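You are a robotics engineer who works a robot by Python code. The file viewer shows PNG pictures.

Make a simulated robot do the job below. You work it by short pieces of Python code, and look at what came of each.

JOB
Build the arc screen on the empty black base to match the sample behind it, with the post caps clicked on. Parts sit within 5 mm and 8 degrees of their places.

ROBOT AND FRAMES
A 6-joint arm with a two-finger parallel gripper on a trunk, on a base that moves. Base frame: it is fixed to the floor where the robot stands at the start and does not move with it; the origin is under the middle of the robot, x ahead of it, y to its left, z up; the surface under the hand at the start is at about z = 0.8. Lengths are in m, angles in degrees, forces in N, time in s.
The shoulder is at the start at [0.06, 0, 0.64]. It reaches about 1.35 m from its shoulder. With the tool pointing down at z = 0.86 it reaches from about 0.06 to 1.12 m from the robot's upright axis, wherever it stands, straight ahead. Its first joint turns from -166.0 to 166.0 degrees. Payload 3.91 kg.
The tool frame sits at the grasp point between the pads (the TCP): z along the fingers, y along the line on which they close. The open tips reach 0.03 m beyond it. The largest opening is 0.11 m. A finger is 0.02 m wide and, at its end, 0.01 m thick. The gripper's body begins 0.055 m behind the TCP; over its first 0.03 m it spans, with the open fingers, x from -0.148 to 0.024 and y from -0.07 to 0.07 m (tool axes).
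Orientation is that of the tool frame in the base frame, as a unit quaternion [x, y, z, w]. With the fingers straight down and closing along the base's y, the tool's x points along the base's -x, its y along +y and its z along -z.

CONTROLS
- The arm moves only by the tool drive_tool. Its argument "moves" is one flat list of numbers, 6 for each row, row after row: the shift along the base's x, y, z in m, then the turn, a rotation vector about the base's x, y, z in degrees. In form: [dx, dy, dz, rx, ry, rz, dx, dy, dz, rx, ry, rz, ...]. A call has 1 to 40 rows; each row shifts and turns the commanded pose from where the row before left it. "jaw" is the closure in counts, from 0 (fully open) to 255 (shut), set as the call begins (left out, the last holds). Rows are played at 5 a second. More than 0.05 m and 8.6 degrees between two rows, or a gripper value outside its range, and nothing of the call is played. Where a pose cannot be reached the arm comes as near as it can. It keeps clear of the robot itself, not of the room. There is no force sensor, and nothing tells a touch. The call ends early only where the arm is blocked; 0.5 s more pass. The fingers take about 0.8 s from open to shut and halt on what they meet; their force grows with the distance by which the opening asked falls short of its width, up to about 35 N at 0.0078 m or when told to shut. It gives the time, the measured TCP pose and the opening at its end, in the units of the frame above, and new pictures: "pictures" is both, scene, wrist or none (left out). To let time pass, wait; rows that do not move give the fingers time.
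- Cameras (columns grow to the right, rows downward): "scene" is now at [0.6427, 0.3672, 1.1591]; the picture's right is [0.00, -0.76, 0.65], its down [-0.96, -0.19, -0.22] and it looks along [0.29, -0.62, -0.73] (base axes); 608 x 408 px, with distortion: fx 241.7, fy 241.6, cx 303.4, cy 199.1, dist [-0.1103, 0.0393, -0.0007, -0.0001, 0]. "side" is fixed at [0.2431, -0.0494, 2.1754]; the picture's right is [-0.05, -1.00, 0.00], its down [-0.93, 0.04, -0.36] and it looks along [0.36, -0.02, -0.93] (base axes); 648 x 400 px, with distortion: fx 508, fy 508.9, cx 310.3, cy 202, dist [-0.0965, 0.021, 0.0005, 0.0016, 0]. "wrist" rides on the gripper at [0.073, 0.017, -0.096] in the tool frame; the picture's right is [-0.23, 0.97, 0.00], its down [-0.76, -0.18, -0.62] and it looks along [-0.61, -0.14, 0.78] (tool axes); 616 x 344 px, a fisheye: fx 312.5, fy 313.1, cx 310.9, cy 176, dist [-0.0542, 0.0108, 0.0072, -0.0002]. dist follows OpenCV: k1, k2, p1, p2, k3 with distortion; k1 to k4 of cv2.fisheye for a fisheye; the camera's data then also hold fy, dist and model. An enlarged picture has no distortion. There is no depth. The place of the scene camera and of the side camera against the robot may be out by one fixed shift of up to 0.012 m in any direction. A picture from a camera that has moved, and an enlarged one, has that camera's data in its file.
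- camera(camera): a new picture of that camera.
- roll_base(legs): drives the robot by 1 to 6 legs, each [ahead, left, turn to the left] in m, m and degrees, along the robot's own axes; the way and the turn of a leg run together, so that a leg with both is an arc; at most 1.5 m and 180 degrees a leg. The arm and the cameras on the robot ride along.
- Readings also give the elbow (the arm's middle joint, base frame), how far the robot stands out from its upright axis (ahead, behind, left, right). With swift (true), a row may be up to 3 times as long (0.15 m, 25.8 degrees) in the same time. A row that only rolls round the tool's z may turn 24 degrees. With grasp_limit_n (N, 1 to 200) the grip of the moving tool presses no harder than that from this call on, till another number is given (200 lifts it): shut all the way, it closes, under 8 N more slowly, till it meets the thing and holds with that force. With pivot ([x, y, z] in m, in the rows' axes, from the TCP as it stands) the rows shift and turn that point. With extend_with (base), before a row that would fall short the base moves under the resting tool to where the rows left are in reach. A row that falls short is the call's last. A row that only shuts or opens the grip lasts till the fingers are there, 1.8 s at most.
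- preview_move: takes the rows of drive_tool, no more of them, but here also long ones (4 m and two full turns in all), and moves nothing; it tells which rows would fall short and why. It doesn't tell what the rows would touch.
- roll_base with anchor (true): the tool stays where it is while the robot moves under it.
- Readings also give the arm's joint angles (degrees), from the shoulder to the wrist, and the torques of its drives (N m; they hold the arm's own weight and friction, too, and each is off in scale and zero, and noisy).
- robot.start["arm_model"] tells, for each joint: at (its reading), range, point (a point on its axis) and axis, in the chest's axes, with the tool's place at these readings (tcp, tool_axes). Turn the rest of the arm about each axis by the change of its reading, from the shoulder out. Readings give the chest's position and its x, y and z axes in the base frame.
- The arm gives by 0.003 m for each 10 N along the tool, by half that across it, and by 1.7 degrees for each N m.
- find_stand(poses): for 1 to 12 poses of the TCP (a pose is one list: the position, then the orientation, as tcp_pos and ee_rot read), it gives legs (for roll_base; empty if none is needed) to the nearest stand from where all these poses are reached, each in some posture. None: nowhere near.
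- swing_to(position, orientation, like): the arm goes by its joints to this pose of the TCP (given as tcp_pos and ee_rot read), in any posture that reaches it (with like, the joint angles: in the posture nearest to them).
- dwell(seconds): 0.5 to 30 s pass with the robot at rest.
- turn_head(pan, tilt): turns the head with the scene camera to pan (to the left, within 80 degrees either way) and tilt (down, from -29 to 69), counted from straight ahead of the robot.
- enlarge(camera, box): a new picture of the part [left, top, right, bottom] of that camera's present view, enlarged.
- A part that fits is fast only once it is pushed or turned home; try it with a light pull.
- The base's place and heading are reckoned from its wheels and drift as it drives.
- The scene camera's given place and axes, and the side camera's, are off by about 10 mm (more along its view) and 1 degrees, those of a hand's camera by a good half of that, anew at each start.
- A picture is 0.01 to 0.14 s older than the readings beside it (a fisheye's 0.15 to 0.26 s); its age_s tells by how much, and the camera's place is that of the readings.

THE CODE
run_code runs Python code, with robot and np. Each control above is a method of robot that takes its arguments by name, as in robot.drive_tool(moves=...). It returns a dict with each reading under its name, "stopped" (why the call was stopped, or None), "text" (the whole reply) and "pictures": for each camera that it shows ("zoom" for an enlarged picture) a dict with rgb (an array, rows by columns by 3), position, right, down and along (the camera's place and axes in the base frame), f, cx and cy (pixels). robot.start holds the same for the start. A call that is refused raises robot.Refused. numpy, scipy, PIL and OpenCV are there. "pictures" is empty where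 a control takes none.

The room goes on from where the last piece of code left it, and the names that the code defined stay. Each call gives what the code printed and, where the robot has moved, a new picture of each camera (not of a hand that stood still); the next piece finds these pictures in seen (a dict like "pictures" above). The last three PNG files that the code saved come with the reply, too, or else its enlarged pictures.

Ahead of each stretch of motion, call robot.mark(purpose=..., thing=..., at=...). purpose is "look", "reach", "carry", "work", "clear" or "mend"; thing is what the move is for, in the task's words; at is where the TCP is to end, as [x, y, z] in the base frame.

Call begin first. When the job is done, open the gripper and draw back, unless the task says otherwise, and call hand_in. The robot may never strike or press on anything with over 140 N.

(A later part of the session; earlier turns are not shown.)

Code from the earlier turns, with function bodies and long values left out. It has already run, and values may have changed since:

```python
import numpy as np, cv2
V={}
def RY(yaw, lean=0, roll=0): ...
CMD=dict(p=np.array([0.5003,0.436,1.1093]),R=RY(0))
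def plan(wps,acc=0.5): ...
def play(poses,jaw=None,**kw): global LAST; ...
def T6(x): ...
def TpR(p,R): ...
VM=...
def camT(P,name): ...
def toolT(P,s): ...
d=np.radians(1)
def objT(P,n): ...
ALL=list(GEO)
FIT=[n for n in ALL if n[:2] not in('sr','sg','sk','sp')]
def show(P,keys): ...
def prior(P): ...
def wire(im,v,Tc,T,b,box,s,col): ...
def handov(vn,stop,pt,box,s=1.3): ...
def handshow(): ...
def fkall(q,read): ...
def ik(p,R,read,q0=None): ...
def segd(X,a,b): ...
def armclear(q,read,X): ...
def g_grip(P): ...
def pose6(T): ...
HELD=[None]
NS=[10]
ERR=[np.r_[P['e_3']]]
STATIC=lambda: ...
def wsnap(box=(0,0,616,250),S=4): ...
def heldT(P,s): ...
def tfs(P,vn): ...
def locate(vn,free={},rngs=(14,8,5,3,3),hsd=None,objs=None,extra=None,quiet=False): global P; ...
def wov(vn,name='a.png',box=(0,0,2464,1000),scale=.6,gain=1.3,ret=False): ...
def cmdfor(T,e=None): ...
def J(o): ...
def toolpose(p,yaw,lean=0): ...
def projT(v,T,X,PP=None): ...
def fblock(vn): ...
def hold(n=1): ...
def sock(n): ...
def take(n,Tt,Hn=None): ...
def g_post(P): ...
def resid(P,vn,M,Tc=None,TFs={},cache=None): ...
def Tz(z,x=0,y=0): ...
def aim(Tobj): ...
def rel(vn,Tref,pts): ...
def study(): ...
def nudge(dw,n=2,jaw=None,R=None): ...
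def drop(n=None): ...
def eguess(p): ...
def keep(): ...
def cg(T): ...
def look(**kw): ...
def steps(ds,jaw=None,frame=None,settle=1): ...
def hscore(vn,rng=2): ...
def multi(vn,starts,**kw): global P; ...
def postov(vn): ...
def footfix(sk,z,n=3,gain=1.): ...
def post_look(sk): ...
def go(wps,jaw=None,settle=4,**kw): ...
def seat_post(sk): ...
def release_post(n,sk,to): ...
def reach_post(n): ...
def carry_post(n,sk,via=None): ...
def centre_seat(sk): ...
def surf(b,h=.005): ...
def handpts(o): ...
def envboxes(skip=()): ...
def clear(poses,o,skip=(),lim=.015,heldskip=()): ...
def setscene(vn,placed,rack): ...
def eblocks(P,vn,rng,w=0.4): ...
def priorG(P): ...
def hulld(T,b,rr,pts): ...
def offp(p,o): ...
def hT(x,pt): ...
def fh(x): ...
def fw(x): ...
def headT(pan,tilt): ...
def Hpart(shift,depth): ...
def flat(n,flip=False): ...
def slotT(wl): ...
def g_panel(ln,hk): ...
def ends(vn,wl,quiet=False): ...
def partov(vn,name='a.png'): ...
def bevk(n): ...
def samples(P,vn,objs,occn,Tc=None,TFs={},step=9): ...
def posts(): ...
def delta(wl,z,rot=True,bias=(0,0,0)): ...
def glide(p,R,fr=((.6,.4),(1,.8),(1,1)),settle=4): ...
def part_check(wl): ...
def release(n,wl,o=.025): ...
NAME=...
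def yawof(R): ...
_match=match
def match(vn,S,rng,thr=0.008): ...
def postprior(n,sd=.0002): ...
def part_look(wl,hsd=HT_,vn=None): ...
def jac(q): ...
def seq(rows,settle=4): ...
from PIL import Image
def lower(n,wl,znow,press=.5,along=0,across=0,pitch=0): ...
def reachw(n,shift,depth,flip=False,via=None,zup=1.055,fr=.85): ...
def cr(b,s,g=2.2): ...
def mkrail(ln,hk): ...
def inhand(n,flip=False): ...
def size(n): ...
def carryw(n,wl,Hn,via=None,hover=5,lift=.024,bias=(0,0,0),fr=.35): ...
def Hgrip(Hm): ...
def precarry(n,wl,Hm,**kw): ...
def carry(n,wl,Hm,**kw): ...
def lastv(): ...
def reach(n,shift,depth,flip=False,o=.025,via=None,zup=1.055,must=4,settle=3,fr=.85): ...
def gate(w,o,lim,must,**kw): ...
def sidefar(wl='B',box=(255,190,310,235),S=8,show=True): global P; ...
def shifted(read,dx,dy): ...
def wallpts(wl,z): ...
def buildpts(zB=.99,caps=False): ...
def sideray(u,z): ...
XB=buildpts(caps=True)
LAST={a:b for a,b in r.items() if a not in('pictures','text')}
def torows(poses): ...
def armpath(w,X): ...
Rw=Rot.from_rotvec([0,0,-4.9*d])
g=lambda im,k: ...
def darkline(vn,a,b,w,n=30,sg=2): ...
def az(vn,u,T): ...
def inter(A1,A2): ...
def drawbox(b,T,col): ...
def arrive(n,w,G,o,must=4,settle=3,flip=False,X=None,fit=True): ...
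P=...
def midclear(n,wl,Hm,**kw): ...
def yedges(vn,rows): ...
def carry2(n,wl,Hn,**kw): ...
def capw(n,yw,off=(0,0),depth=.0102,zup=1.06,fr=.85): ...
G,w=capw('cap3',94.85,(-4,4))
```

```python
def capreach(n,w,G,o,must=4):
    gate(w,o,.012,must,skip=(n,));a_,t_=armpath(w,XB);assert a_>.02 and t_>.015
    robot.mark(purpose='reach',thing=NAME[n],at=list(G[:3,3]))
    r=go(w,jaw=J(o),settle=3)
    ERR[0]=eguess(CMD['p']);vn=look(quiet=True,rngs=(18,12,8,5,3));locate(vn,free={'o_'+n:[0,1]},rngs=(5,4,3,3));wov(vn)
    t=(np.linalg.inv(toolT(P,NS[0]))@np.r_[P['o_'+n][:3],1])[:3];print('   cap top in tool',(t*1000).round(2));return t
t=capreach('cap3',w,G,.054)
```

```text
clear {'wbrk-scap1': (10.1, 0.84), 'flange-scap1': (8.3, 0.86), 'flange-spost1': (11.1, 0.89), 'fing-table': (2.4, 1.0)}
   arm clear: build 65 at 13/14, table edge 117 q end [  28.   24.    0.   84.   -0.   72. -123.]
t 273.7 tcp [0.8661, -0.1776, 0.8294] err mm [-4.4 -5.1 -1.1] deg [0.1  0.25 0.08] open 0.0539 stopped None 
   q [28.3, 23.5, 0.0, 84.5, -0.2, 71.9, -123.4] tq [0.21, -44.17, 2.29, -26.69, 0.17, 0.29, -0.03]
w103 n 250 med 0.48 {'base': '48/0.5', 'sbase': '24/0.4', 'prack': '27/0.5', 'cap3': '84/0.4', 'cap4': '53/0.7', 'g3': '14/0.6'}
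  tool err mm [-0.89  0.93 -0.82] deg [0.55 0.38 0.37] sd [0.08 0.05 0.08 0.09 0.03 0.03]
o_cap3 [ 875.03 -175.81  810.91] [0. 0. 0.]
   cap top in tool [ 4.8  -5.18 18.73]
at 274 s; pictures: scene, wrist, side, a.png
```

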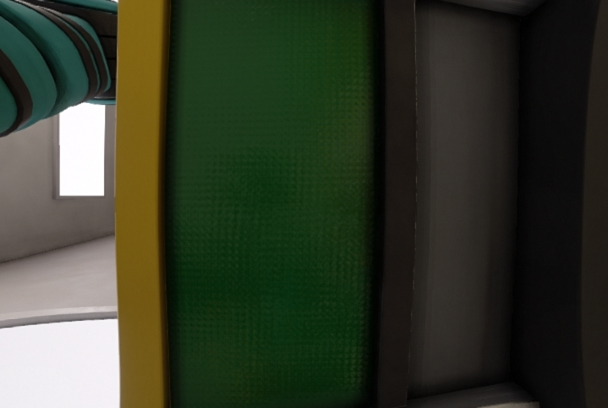

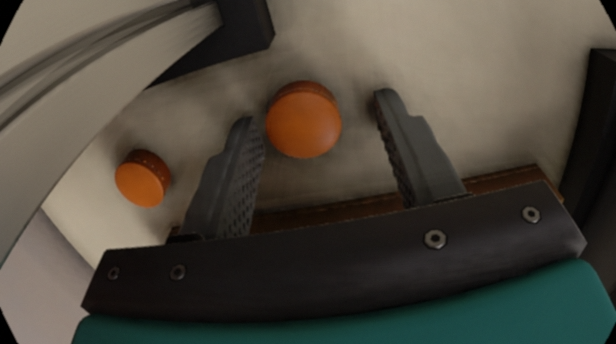

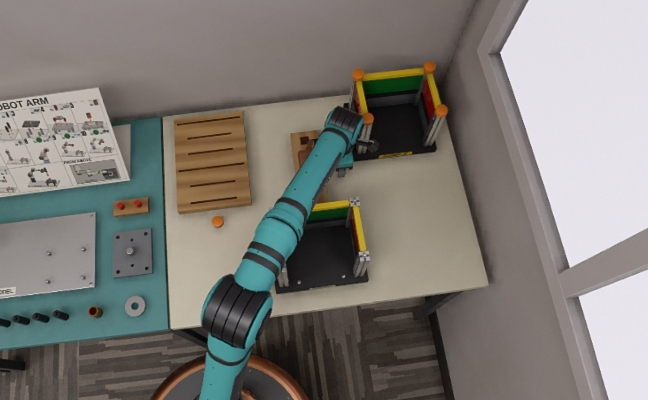

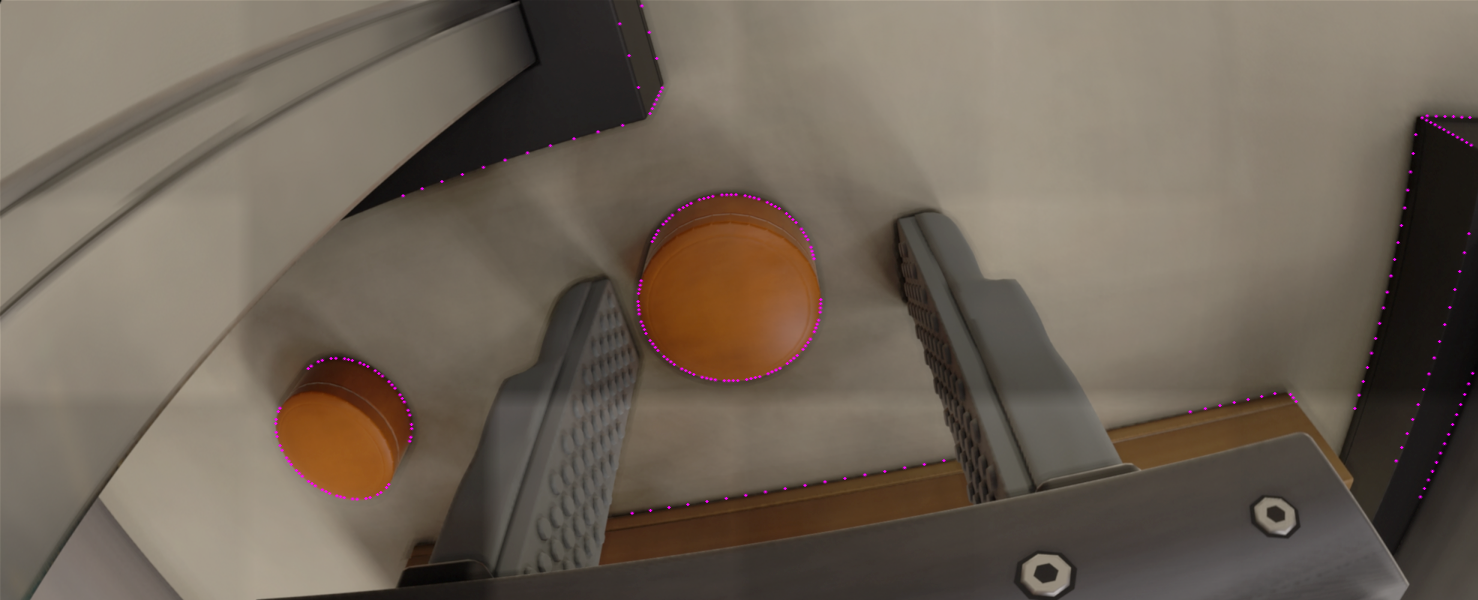

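```python
keep()
def Hcap(t):
    H=Hpart(0,0);H[:3,3]=[t[0],-.0003,t[2]];return H
HK=[.001,.002,.0003,.05*d,.05*d,.01*d]   # held-cap priors (part axes: across, along, up, tilts)
def capov(vn,name='a.png',box=(1020,230,1500,720),s=1.7):
    Image.fromarray(np.hstack([wov(vn,box=box,scale=s,gain=1.4,ret=True),cv2.resize(V[vn]['rgb'][box[1]:box[3],box[0]:box[2]],(int((box[2]-box[0])*s),int((box[3]-box[1])*s)),interpolation=cv2.INTER_CUBIC)])).save(name)
def capgrip(n,t):
    r=play(hold(),jaw=255);assert .027<r['opening']<.034,r['opening']
    take(n,None,Hcap(t));vn=wsnap();locate(vn,hsd=HK,rngs=(14,8,5,3,3));capov(vn)
capgrip('cap3',t)
```

```text
t 274.9 tcp [0.8656, -0.1775, 0.8296] err mm [-4.9 -5.  -0.9] deg [ 0.2  -0.15  0.08] open 0.0307 stopped None 
   q [28.4, 23.4, 0.0, 84.7, 0.2, 71.7, -123.6] tq [0.69, -43.21, 2.27, -26.73, 0.08, 0.21, 0.02]
w104 n 280 med 0.53 {'base': '48/0.5', 'sbase': '24/0.4', 'prack': '29/0.7', 'cap4': '55/0.6', 'g3': '13/0.8', 'cap3': '111/0.5'}
  tool err mm [-1.56  1.07 -0.56] deg [0.69 0.02 0.36] sd [0.08 0.05 0.09 0.1  0.03 0.03]
  held in tool [ 5.52 -0.45 18.5 ] d [ 0.15 -0.72  0.23] [ 0. -0. -0.] sd [0.04 0.09 0.15 0.05 0.05 0.01]
  held in world [ 869.83 -176.76  811.41] [ 5.06  0.5  -0.04]
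at 275 s; pictures: scene, wrist, side, a.png
```

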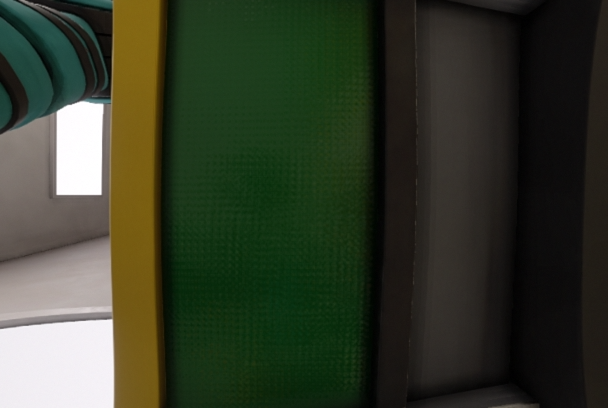

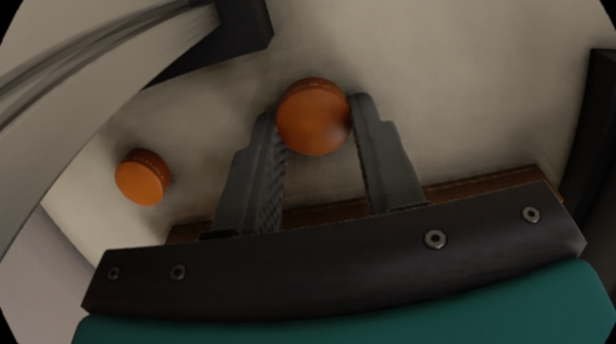

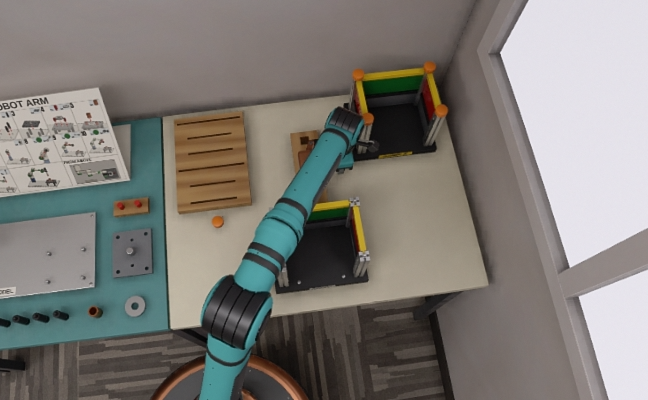

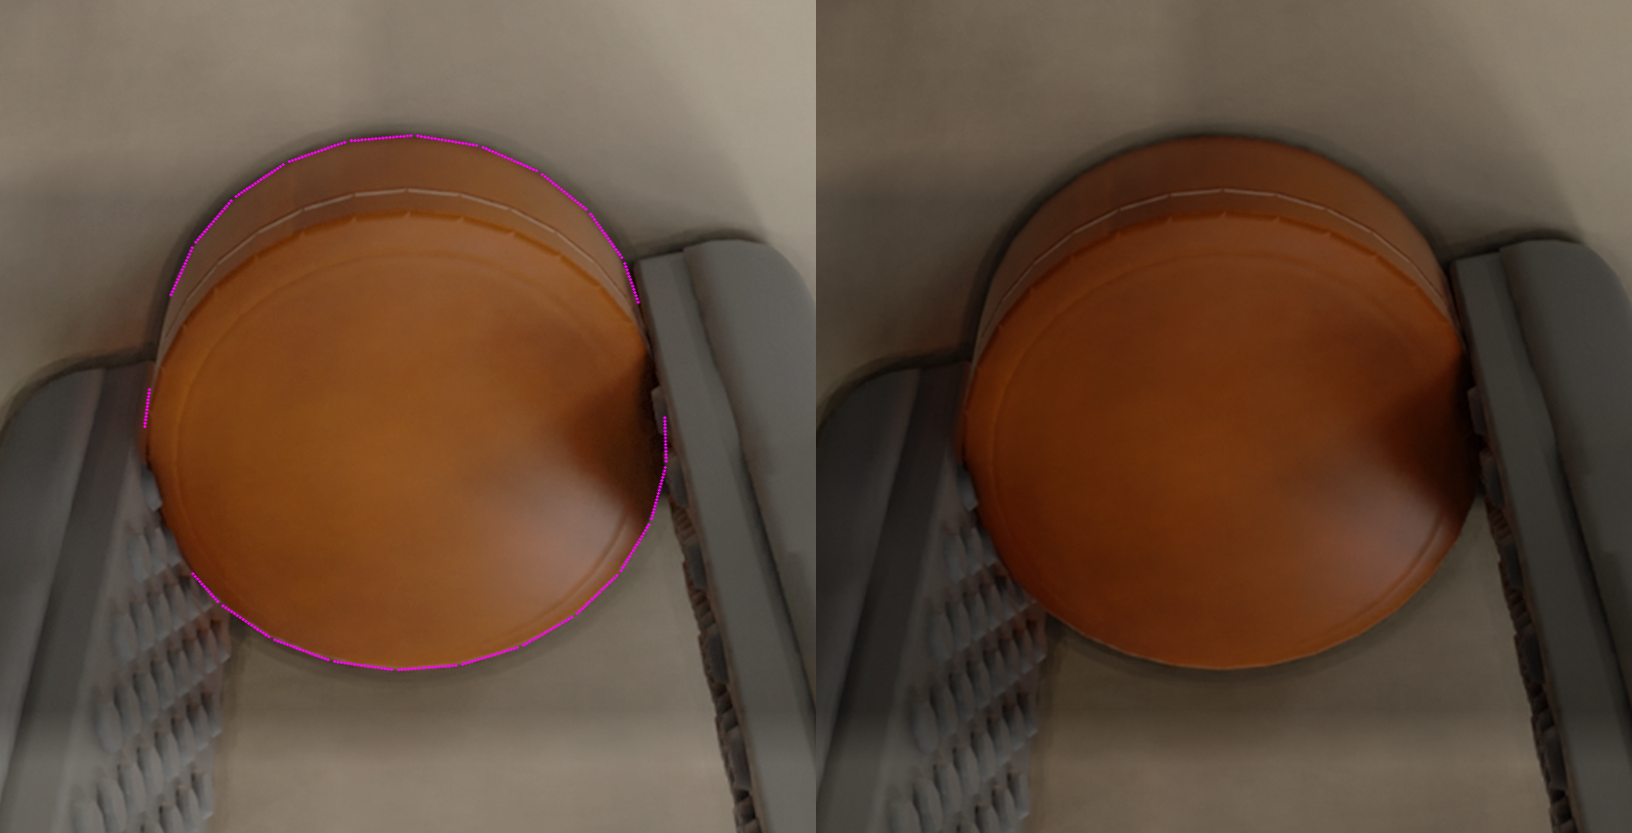

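```python
CH=P['d_cap'][1]
def capcarryw(n,post,yw,hover=13.5,fr=.3):
    Th=P['H0']@T6(P['h']);R=RY(yw);t=objT(P,post)[:3,3]+[0,0,CH+hover/1000]-R.apply(Th[:3,3]);c=cg(TpR(t,R));p0=CMD['p'];y0=yawof(CMD['R'])
    zc=c['p'][2]+.025;near=c['p']+[0,0,.025];mid=np.r_[p0[:2]+(c['p'][:2]-p0[:2])*fr,zc+.004];u=mid-near;u*=min(.03,.5*np.linalg.norm(u))/np.linalg.norm(u)
    return c,[dict(p=p0+[0,0,.02],v=.08),dict(p=np.r_[p0[:2],zc-.03],b=.03,v=.2),dict(p=mid,R=RY(y0+(yw-y0)*.3),b=.03),dict(p=near+u,R=RY(yw-(yw-y0)*.04)),dict(p=near,R=c['R'],b=.013,v=.08),dict(c,v=.03)]
def caplook(post,hsd=None,vn=None,show=True):
    n=HELD[0];vn=vn or wsnap();Pp=P['o_'+post].copy()
    locate(vn,hsd=hsd or [.0002,.0005,.0002,.05*d,.05*d,.01*d],objs=[k for k in FIT if k not in(n,post)],rngs=(14,10,7,5,4,3,3))
    Tc=heldT(P,NS[0]);dl=(Tc@[0,0,-CH,1])[:3]-objT(P,post)[:3,3]
    print('  CAP bottom against post top (base axes, mm)',(dl*1000).round(2),'tq',LAST['joint torques'][1],LAST['joint torques'][3])
    S=samples(P,vn,[post],ALL+['grip'],TFs=tfs(P,vn))
    if post in S:
        M=_match(vn,S,7,.04)
        if post in M:
            M=M[post];k=np.linalg.norm(objT(P,post)[:3,3]-camT(P,vn)[:3,3])/V[vn]['f']*1000
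            print('  post edges (right+/down+, mm):',[('x' if abs(M['n'][M['I']==i][0,0])>.8 else 'y' if abs(M['n'][M['I']==i][0,1])>.9 else 'd',int(i),int((M['I']==i).sum()),round(float(np.median((M['off']*np.sign(M['n'][np.arange(len(M['n'])),np.abs(M['n']).argmax(1)]))[M['I']==i])*k),2)) for i in np.unique(M['I']) if (M['I']==i).sum()>2])
    if show: capov(vn,box=(1020,60,1500,680),s=1.6)
    return dl*1000
def capcarry(n,post,yw,**kw):
    c,w=capcarryw(n,post,yw,**kw);ps=plan(w);k=max(i for i,(p,_) in enumerate(ps) if np.linalg.norm(p[:2]-c['p'][:2])>.012)
    cl=clear(ps[:k+1],.031,lim=.025,heldskip=('table',));print('   on the way',cl);assert min(v[0] for k_,v in cl.items() if 'table' not in k_)>5
    gate(w,.031,.012,1.5,heldskip=('table',));a_,t_=armpath(w,XB);assert a_>.02 and t_>.015
    robot.mark(purpose='carry',thing=NAME[n],at=list(c['p']-[0,0,.0135]))
    r=go(w,settle=3);ERR[0]=eguess(CMD['p']);return caplook(post)
dl=capcarry('cap3','post4',94.85)
```

```text
on the way {'wcam-spost1': (19.7, 0.0), 'wbrk-spost1': (15.3, 0.0), 'wbrk-scap1': (10.1, 0.17), 'flange-spost1': (11.1, 0.0), 'flange-scap1': (8.3, 0.14), 'flange-sy1': (18.7, 0.11), 'flange-sr1': (20.1, 0.0), 'fing-table': (2.4, 0.0), 'wcam-scap1': (15.9, 0.17), 'body-scap1': (24.2, 0.25)}
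   clear {'flange-spost1': (11.1, 0.0), 'flange-scap1': (8.3, 0.12), 'fing-table': (2.4, 0.0), 'wbrk-scap1': (10.1, 0.14), 'held-post4': (3.4, 1.0), 'fing-post4': (11.5, 1.0)}
   arm clear: build 73 at 0/16, table edge 118 q end [  36.    6.   -0.   87.   -0.   87. -131.]
t 278.8 tcp [0.6768, -0.1855, 1.0361] err mm [-4.4 -5.3  0.2] deg [0.61 0.47 0.39] open 0.0307 stopped None 
   q [36.8, 6.4, 0.0, 86.3, 0.0, 87.4, -132.0] tq [0.46, -28.67, 2.05, -27.55, 0.06, 0.07, -0.04]
w105 n 976 med 0.54 {'base': '98/0.3', 'sbase': '71/0.6', 'prack': '188/0.5', 'nrack': '14/0.2', 'scap1': '13/0.9', 'cap4': '23/0.2', 'g1': '10/0.4', 'g2': '50/1.9', 'r2': '49/0.8', 'k2': '44/0.5', 'y2': '115/0.7', 'y3': '27/0.4', 'cap3': '111/0.5', 'post1': '34/0.8', 'post2': '129/0.6'}
  tool err mm [0.63 0.08 0.16] deg [0.54 0.44 0.63] sd [0.08 0.06 0.07 0.02 0.02 0.01]
  held in tool [ 5.55 -0.43 18.64] d [ 0.13 -0.74  0.1 ] [-0. -0. -0.] sd [0.04 0.07 0.13 0.05 0.05 0.01]
  held in world [ 682.63 -185.56 1017.42] [5.18 0.19 0.36]
  CAP bottom against post top (base axes, mm) [-0.14  0.04 13.42] tq -28.67 -27.55
  post edges (right+/down+, mm): [('x', 11, 4, -0.34), ('x', 19, 22, 0.01), ('x', 41, 13, -0.01)]
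at 279 s; pictures: scene, wrist, side, a.png
```

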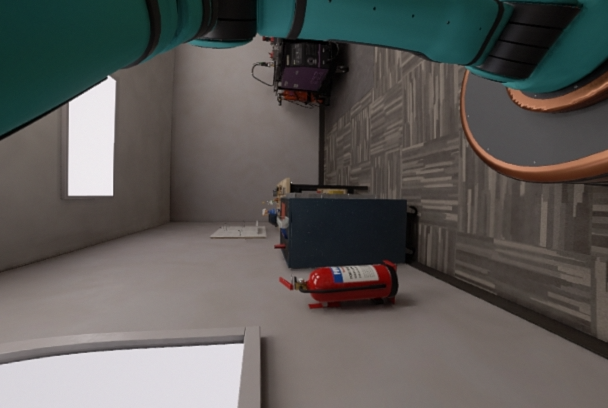

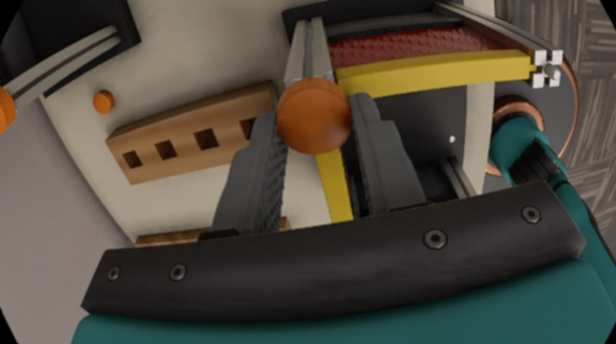

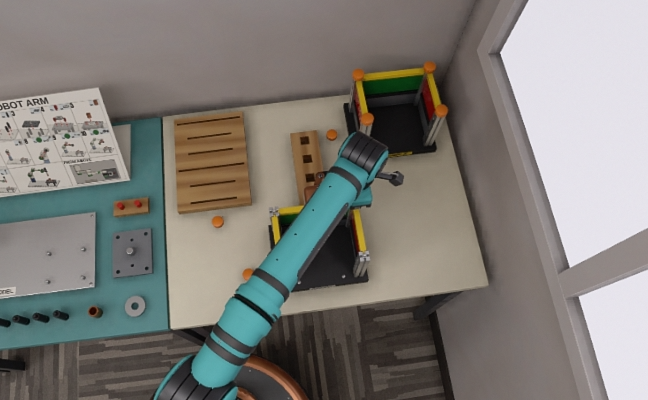

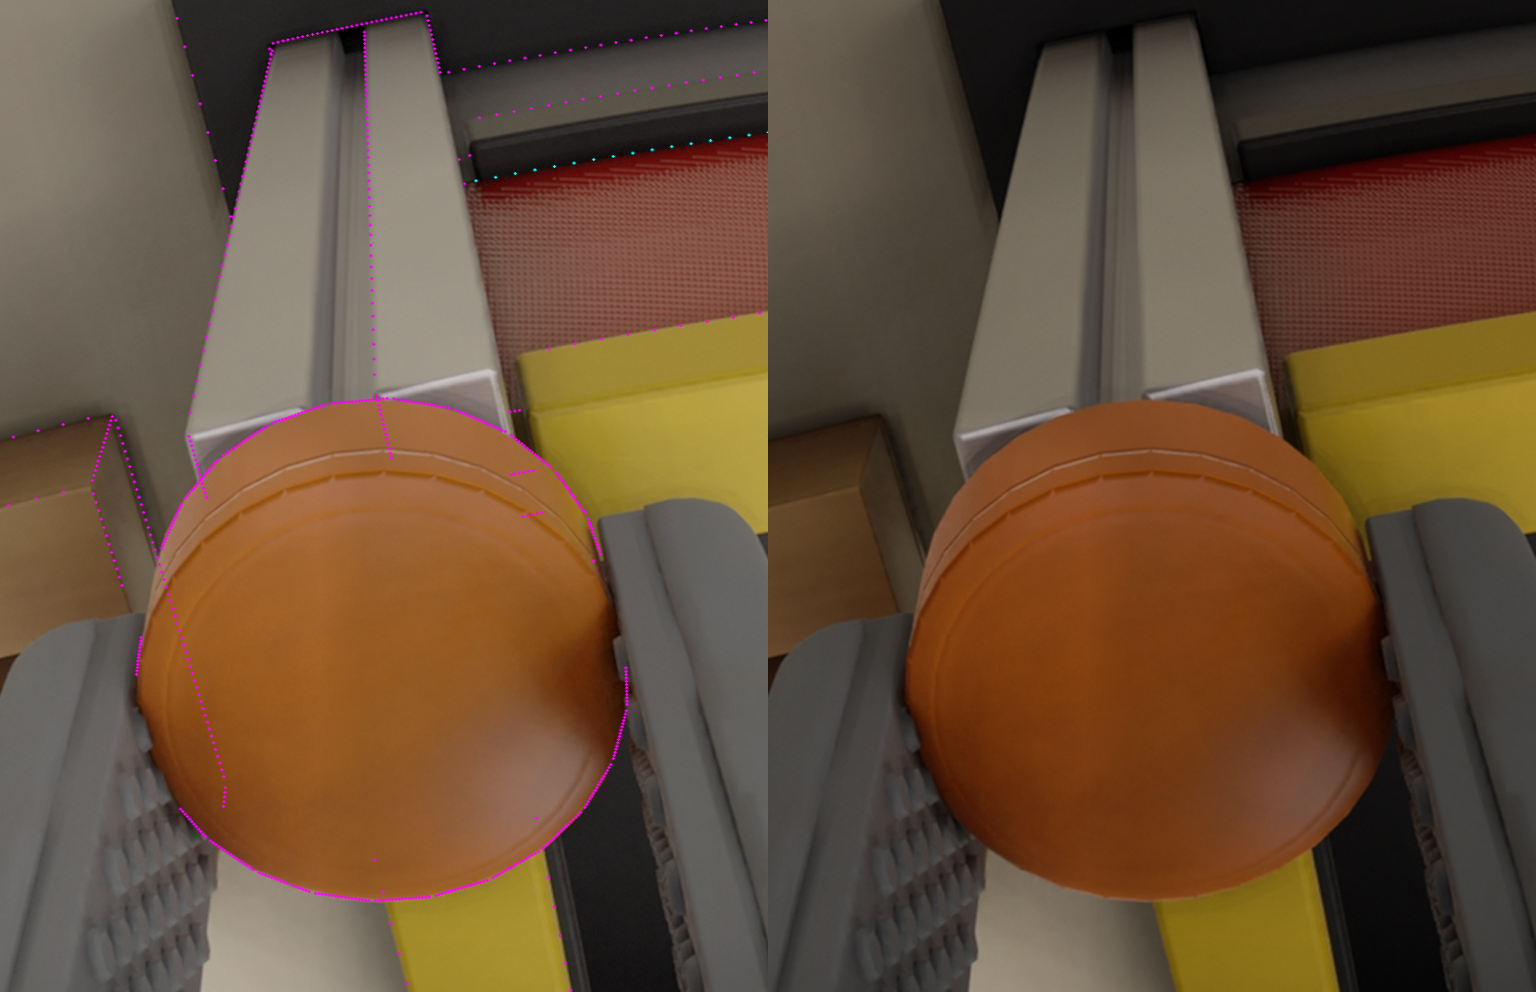

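```python
keep();tq0=np.array(LAST['joint torques']);zc0=CMD['p'][2]-dl[2]/1000
robot.mark(purpose='work',thing=NAME['cap3'],at=list(np.r_[CMD['p'][:2],zc0]))
r=seq([(0,.2,-3.5,0,0,0),(0,0,-4.5,0,0,0),(0,0,-4,0,0,0),(0,0,-3,0,0,0),(0,0,-2.4,0,0,0)],settle=3)
dl=caplook('post4',hsd=[.0002,.001,.002,1*d,.05*d,.01*d]);print('over',(zc0-CMD['p'][2])*1000,'dtq',(np.array(LAST['joint torques'])-tq0).round(1))
```

```text
t 280.5 tcp [0.6781, -0.1831, 1.0236] err mm [-3.1 -3.1  5.1] deg [0.13 0.29 0.23] open 0.0307 stopped None 
   q [36.6, 6.3, 0.0, 87.7, -0.3, 85.9, -131.7] tq [-0.01, -21.07, 2.44, -21.98, 0.26, -0.03, -0.06]
w106 n 713 med 0.52 {'base': '100/1.1', 'sbase': '71/0.3', 'prack': '183/0.4', 'scap1': '2/1.3', 'cap4': '24/0.5', 'g1': '9/0.4', 'g2': '49/0.4', 'r2': '10/1.8', 'k2': '9/2.1', 'y2': '15/1.4', 'y3': '26/0.2', 'cap3': '111/0.5', 'post1': '24/0.3', 'post2': '80/0.9'}
  tool err mm [ 0.95 -1.04  3.59] deg [0.66 0.38 0.59] sd [0.07 0.12 0.12 0.04 0.02 0.01]
  held in tool [ 5.53 -0.41 18.46] d [ 0.11 -0.73  0.28] [-0.08 -0.01 -0.  ] sd [0.04 0.13 0.19 0.71 0.05 0.01]
  held in world [ 682.95 -186.43 1003.63] [5.15 0.23 0.29]
  CAP bottom against post top (base axes, mm) [ 0.2  -0.83 -0.38] tq -21.07 -21.98
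  post edges (right+/down+, mm): [('x', 19, 25, -0.42), ('x', 35, 3, -0.08), ('x', 41, 10, -0.43), ('x', 43, 23, -0.4)]
over 3.9771615956305517 dtq [-0.5  7.6  0.4  5.6  0.2 -0.1 -0. ]
at 281 s; pictures: scene, wrist, side, a.png
```

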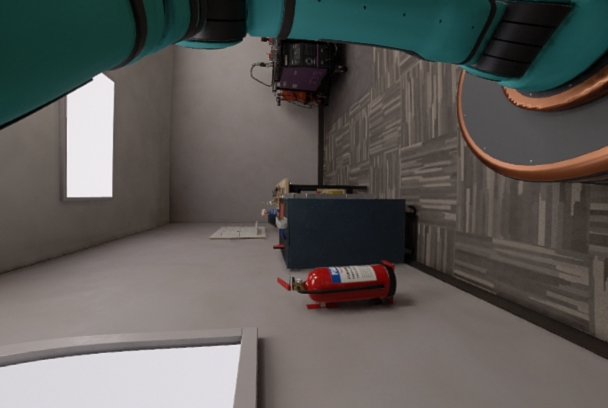

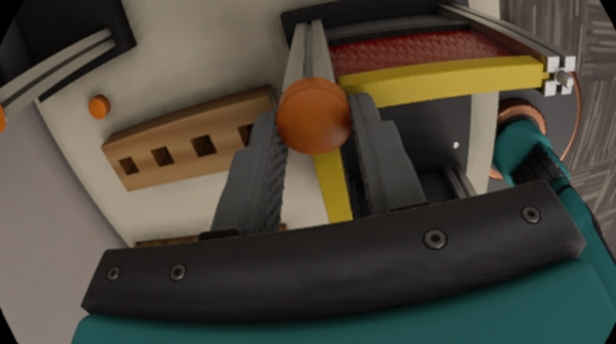

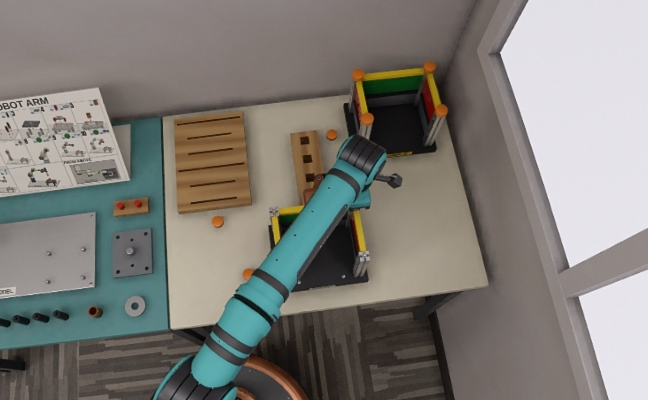

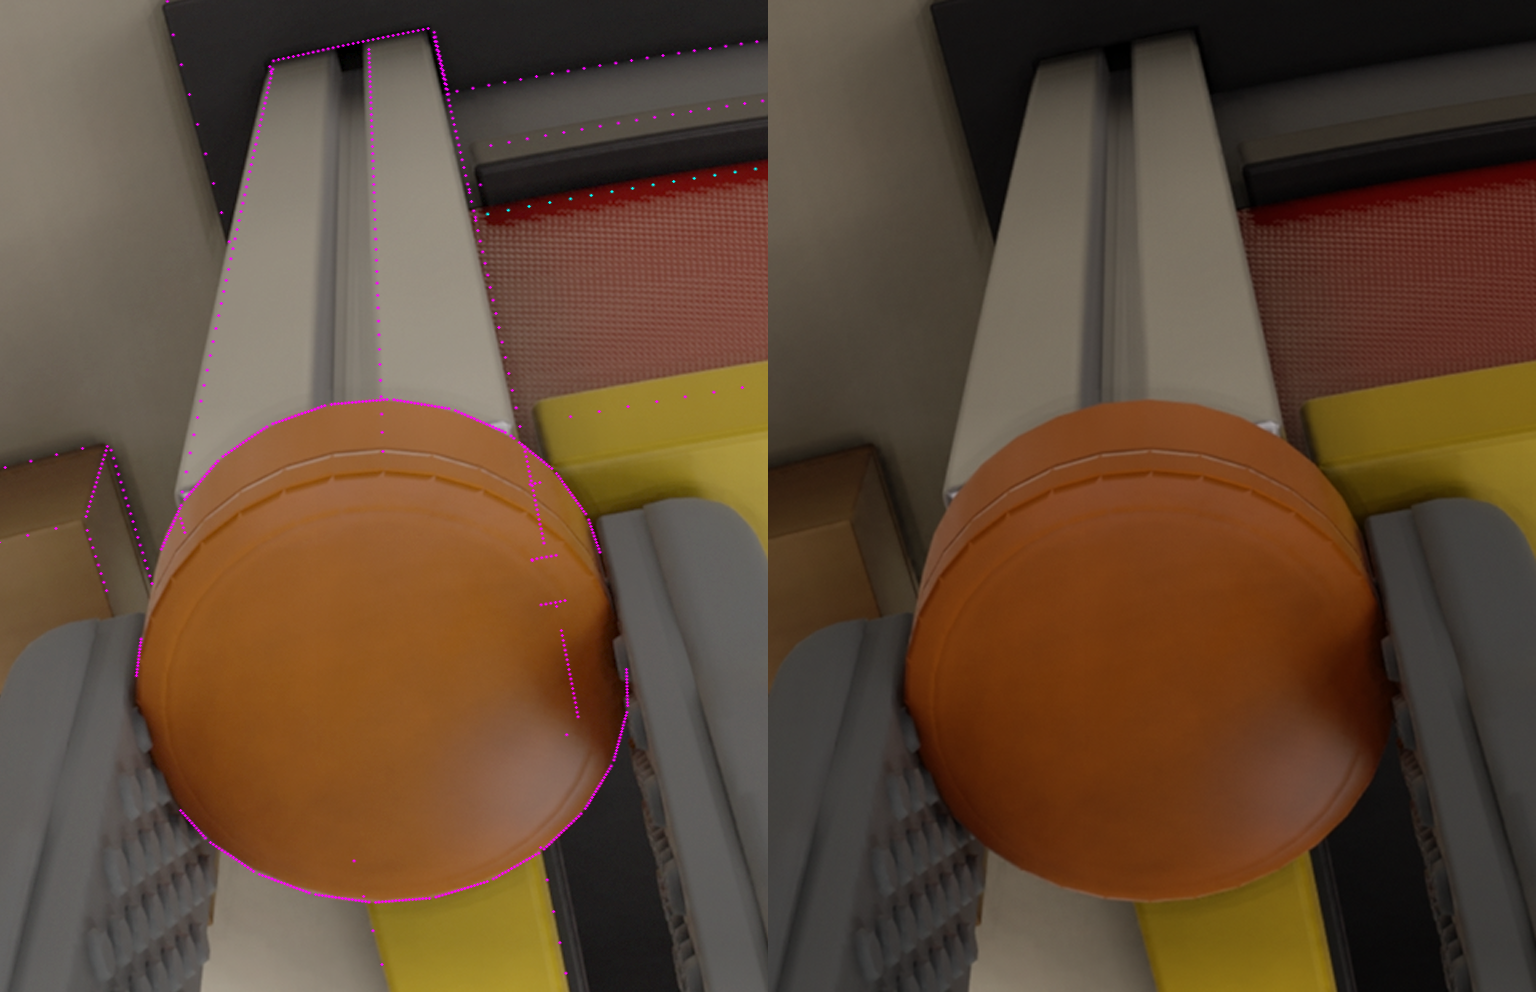

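```python
r=seq([(0,.4,-2.5,0,0,0),(0,.3,-2,0,0,0)],settle=3)
dl=caplook('post4',hsd=[.0002,.001,.002,1*d,.05*d,.01*d]);print('over',(zc0-CMD['p'][2])*1000,'dtq',(np.array(LAST['joint torques'])-tq0).round(1))
```

```text
t 281.7 tcp [0.678, -0.1829, 1.0235] err mm [-3.2 -3.6  9.5] deg [ 0.06 -0.12  0.23] open 0.0307 stopped None 
   q [36.6, 6.3, 0.0, 87.8, -0.2, 85.6, -131.7] tq [0.75, -16.55, 2.17, -15.19, 0.23, 0.11, -0.11]
w107 n 817 med 0.83 {'base': '103/1.0', 'sbase': '58/0.3', 'prack': '184/0.8', 'scap1': '1/0.0', 'cap4': '16/0.8', 'g1': '8/2.6', 'g2': '49/0.4', 'r2': '47/1.1', 'k2': '53/2.5', 'k3': '24/0.8', 'y2': '77/1.1', 'y3': '26/0.4', 'cap3': '109/0.4', 'post1': '23/0.5', 'post2': '39/1.1'}
  tool err mm [ 1.24 -4.75  6.09] deg [1.53 0.19 0.56] sd [0.08 0.08 0.11 0.02 0.02 0.02]
  held in tool [ 5.56 -0.39 18.35] d [ 0.09 -0.76  0.38] [-0.07 -0.01 -0.  ] sd [0.04 0.13 0.19 0.71 0.05 0.01]
  held in world [ 683.28 -189.2  1001.65] [5.11 1.09 0.03]
  CAP bottom against post top (base axes, mm) [ 0.57 -3.39 -2.35] tq -16.55 -15.19
  post edges (right+/down+, mm): [('x', 19, 14, -0.51), ('x', 41, 10, -0.44)]
over 8.4771615956305 dtq [ 0.3 12.1  0.1 12.4  0.2  0.  -0.1]
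at 282 s; pictures: scene, wrist, side, a.png
```

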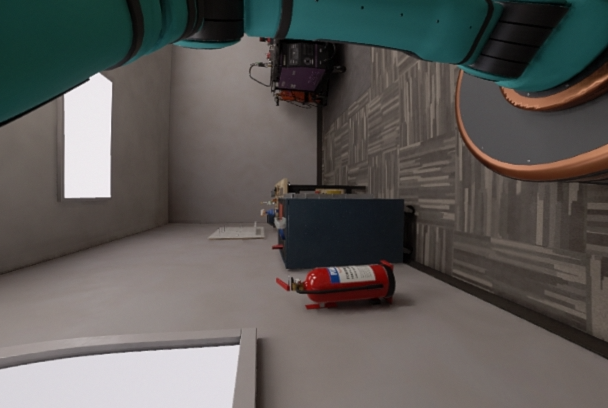

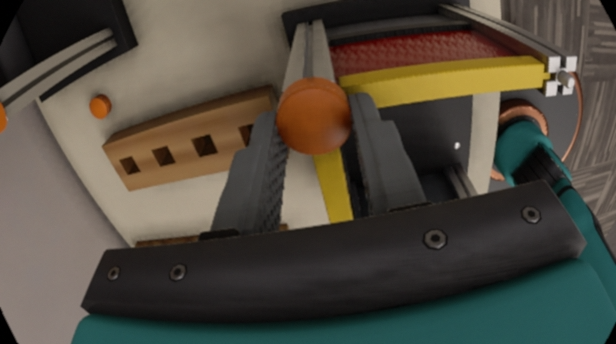

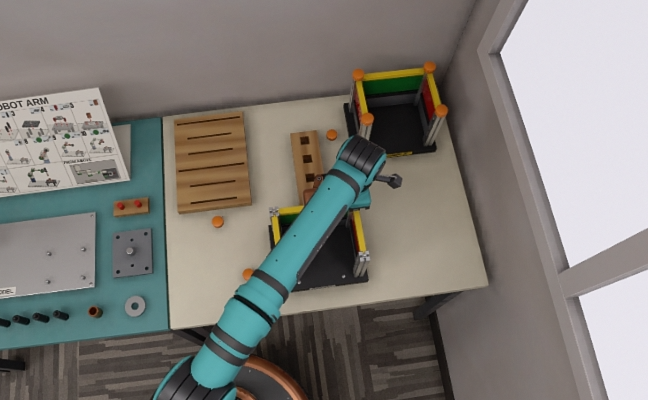

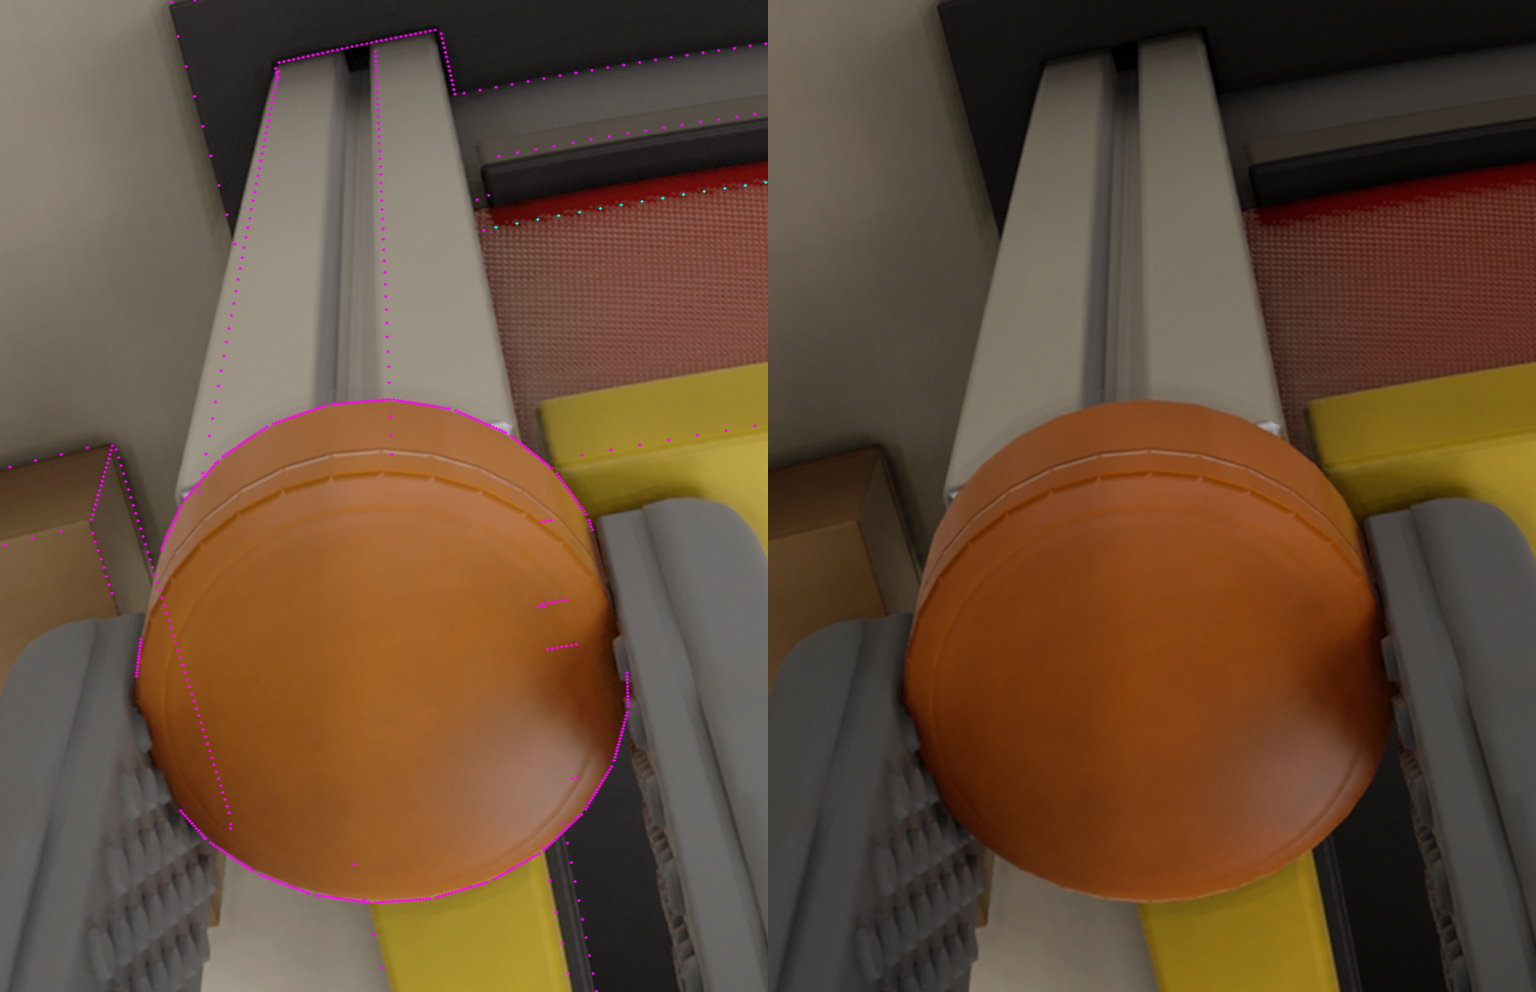

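```python
def refit(vn,e_init,post,hsd=[.0002,.0005,.0004,.05*d,.05*d,.01*d],rngs=(8,6,4,3,3),objs=None):
    s=VM[vn][1];P['e_%d'%s]=np.array(e_init);locate(vn,hsd=hsd,objs=objs or [k for k in FIT if k!=post],rngs=rngs)
    Tc=heldT(P,s);dl=(Tc@[0,0,-CH,1])[:3]-objT(P,post)[:3,3];print('  CAP bottom',(dl*1000).round(2));return dl*1000
eh=P['e_105'].copy()
for vn,dz in(('w106',4.6),('w107',9.1)):
    P['h']=np.r_[np.array([.13,-.74,.1])/1000,0,0,0]
    refit(vn,eh+np.r_[.0005,.0008,dz/1000,-.3*d,-.3*d if vn=='w107' else 0,0],'post4')
capov('w107',box=(1020,60,1500,680),s=1.6)
```

```text
w106 n 953 med 0.49 {'base': '108/0.4', 'sbase': '72/0.5', 'prack': '181/0.5', 'scap1': '7/0.2', 'cap4': '24/0.1', 'g1': '10/0.3', 'g2': '50/1.8', 'r2': '49/0.4', 'k2': '56/0.8', 'y2': '114/0.7', 'y3': '26/0.3', 'cap3': '111/0.5', 'post1': '23/0.9', 'post2': '122/0.4'}
  tool err mm [0.77 0.43 5.18] deg [0.22 0.49 0.56] sd [0.07 0.06 0.07 0.02 0.02 0.01]
  held in tool [ 5.52 -0.41 18.52] d [ 0.11 -0.72  0.22] [-0. -0. -0.] sd [0.04 0.08 0.17 0.05 0.05 0.01]
  held in world [ 682.74 -185.1  1005.2 ] [ 5.11 -0.12  0.44]
  CAP bottom [-0.04  0.43  1.19]
w107 n 980 med 0.47 {'base': '109/0.4', 'sbase': '71/0.6', 'prack': '185/0.4', 'scap1': '7/0.4', 'cap4': '24/0.1', 'g1': '10/0.6', 'g2': '50/1.9', 'r2': '49/0.4', 'k2': '55/0.8', 'k3': '23/0.2', 'y2': '112/0.7', 'y3': '26/0.3', 'cap3': '112/0.5', 'post1': '23/0.6', 'post2': '124/0.3'}
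  tool err mm [ 0.78 -0.19  9.51] deg [0.15 0.19 0.51] sd [0.06 0.05 0.07 0.02 0.02 0.01]
  held in tool [ 5.52 -0.41 18.48] d [ 0.11 -0.72  0.25] [-0. -0. -0.] sd [0.04 0.08 0.17 0.05 0.05 0.01]
  held in world [ 682.83 -185.04 1005.07] [ 5.06 -0.21  0.15]
  CAP bottom [0.12 0.47 1.07]
at 282 s; pictures: a.png
```

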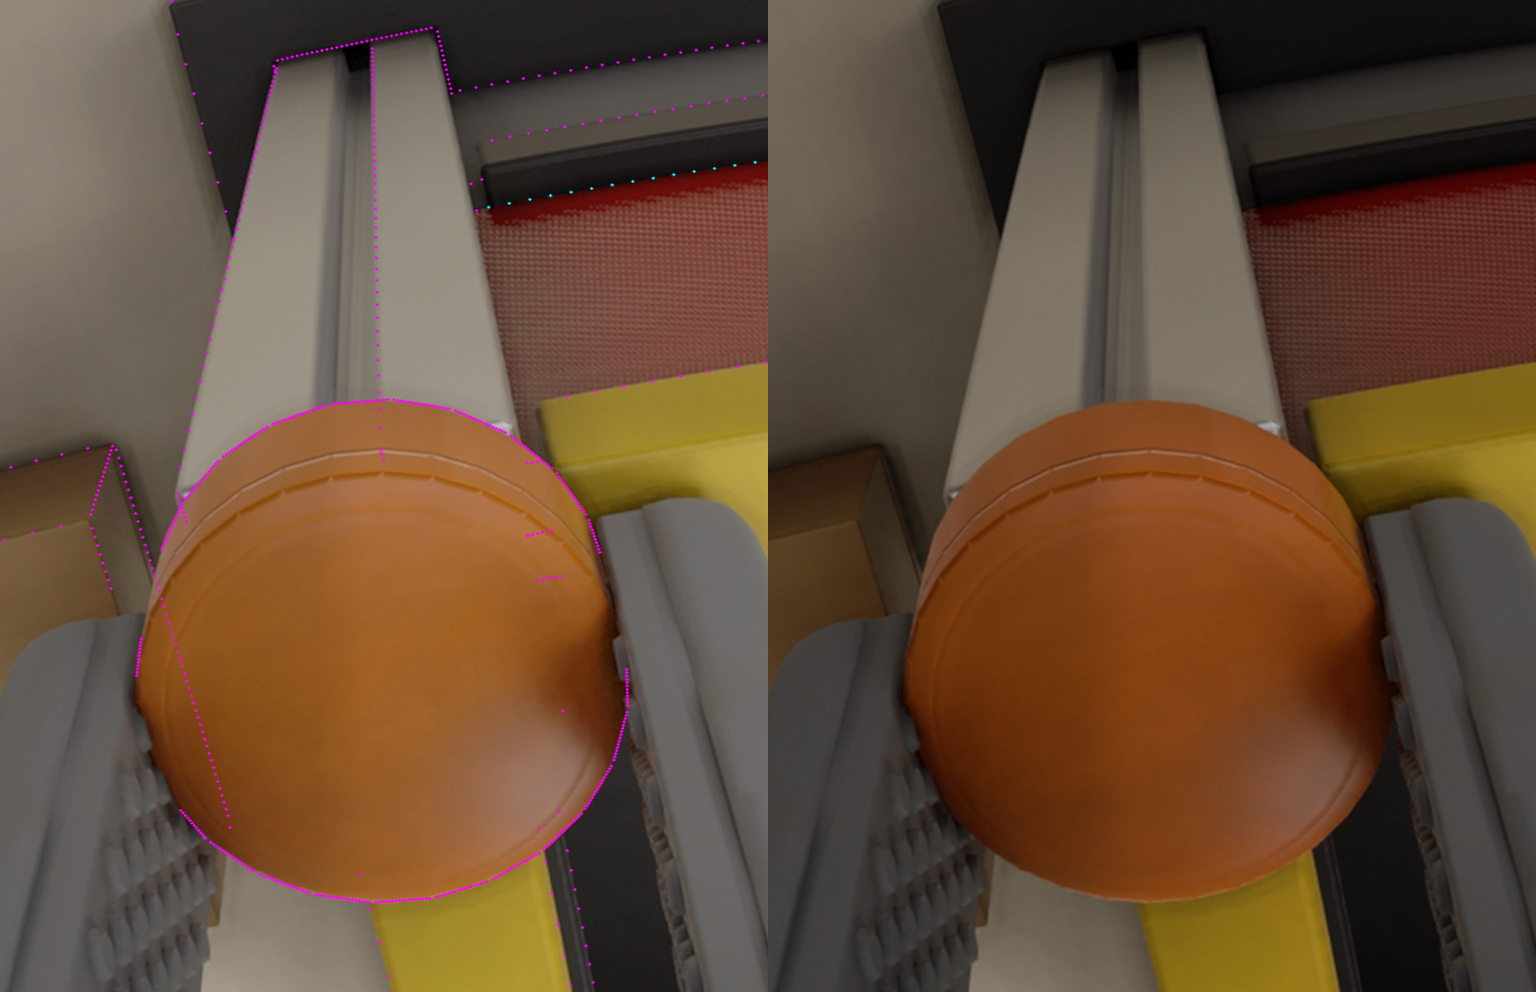

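```python
ztrue=toolT(P,107)[2,3];up=(ztrue-(CMD['p'][2]+eh[2]))*1000;print(up)
r=seq([(0,-.4,up*.5,0,0,0),(0,-.3,up*.5,0,0,0),(0,0,1.5,0,0,0),(0,0,1.0,0,0,0)],settle=3)
ERR[0]=eh+np.r_[0,0,-.0007,0,0,0];vn=wsnap();P['h']=np.r_[np.array([.11,-.72,.22])/1000,0,0,0];dl=refit(vn,ERR[0],'post4',rngs=(10,8,6,4,3,3))
print('dtq',(np.array(LAST['joint torques'])-tq0).round(1))
def pair(v1,v2,box=(1100,230,1400,420),s=2.7):
    Image.fromarray(np.hstack([np.clip(cv2.resize(V[v]['rgb'][box[1]:box[3],box[0]:box[2]],None,fx=s,fy=s,interpolation=cv2.INTER_CUBIC)*1.3,0,255).astype(np.uint8) for v in(v1,v2)])).save('a.png')
pair('w107',vn,box=(1100,60,1400,420))
```

```text
9.35631007697757
t 283.2 tcp [0.677, -0.1838, 1.0269] err mm [-4.2 -3.8  1. ] deg [0.3  0.14 0.55] open 0.0307 stopped None 
   q [36.8, 6.2, 0.0, 87.5, 0.0, 86.1, -131.9] tq [0.17, -29.67, 2.21, -28.71, 0.07, 0.13, -0.02]
w108 n 973 med 0.59 {'base': '106/0.4', 'sbase': '71/0.6', 'prack': '185/0.6', 'scap1': '9/0.8', 'cap4': '24/0.2', 'g1': '10/0.5', 'g2': '48/1.8', 'r2': '49/0.8', 'k2': '48/0.5', 'k3': '24/0.4', 'y2': '114/0.8', 'y3': '25/0.3', 'cap3': '112/0.5', 'post1': '26/0.9', 'post2': '122/0.7'}
  tool err mm [0.73 0.15 0.37] deg [0.28 0.2  0.62] sd [0.07 0.06 0.07 0.02 0.02 0.01]
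  held in tool [ 5.54 -0.39 18.44] d [ 0.09 -0.74  0.29] [-0. -0.  0.] sd [0.04 0.08 0.17 0.05 0.05 0.01]
  held in world [ 682.77 -185.37 1007.82] [ 5.17 -0.08  0.15]
  CAP bottom [0.05 0.17 3.82]
dtq [-0.3 -1.   0.2 -1.2  0.   0.1  0. ]
at 283 s; pictures: scene, wrist, side, a.png
```

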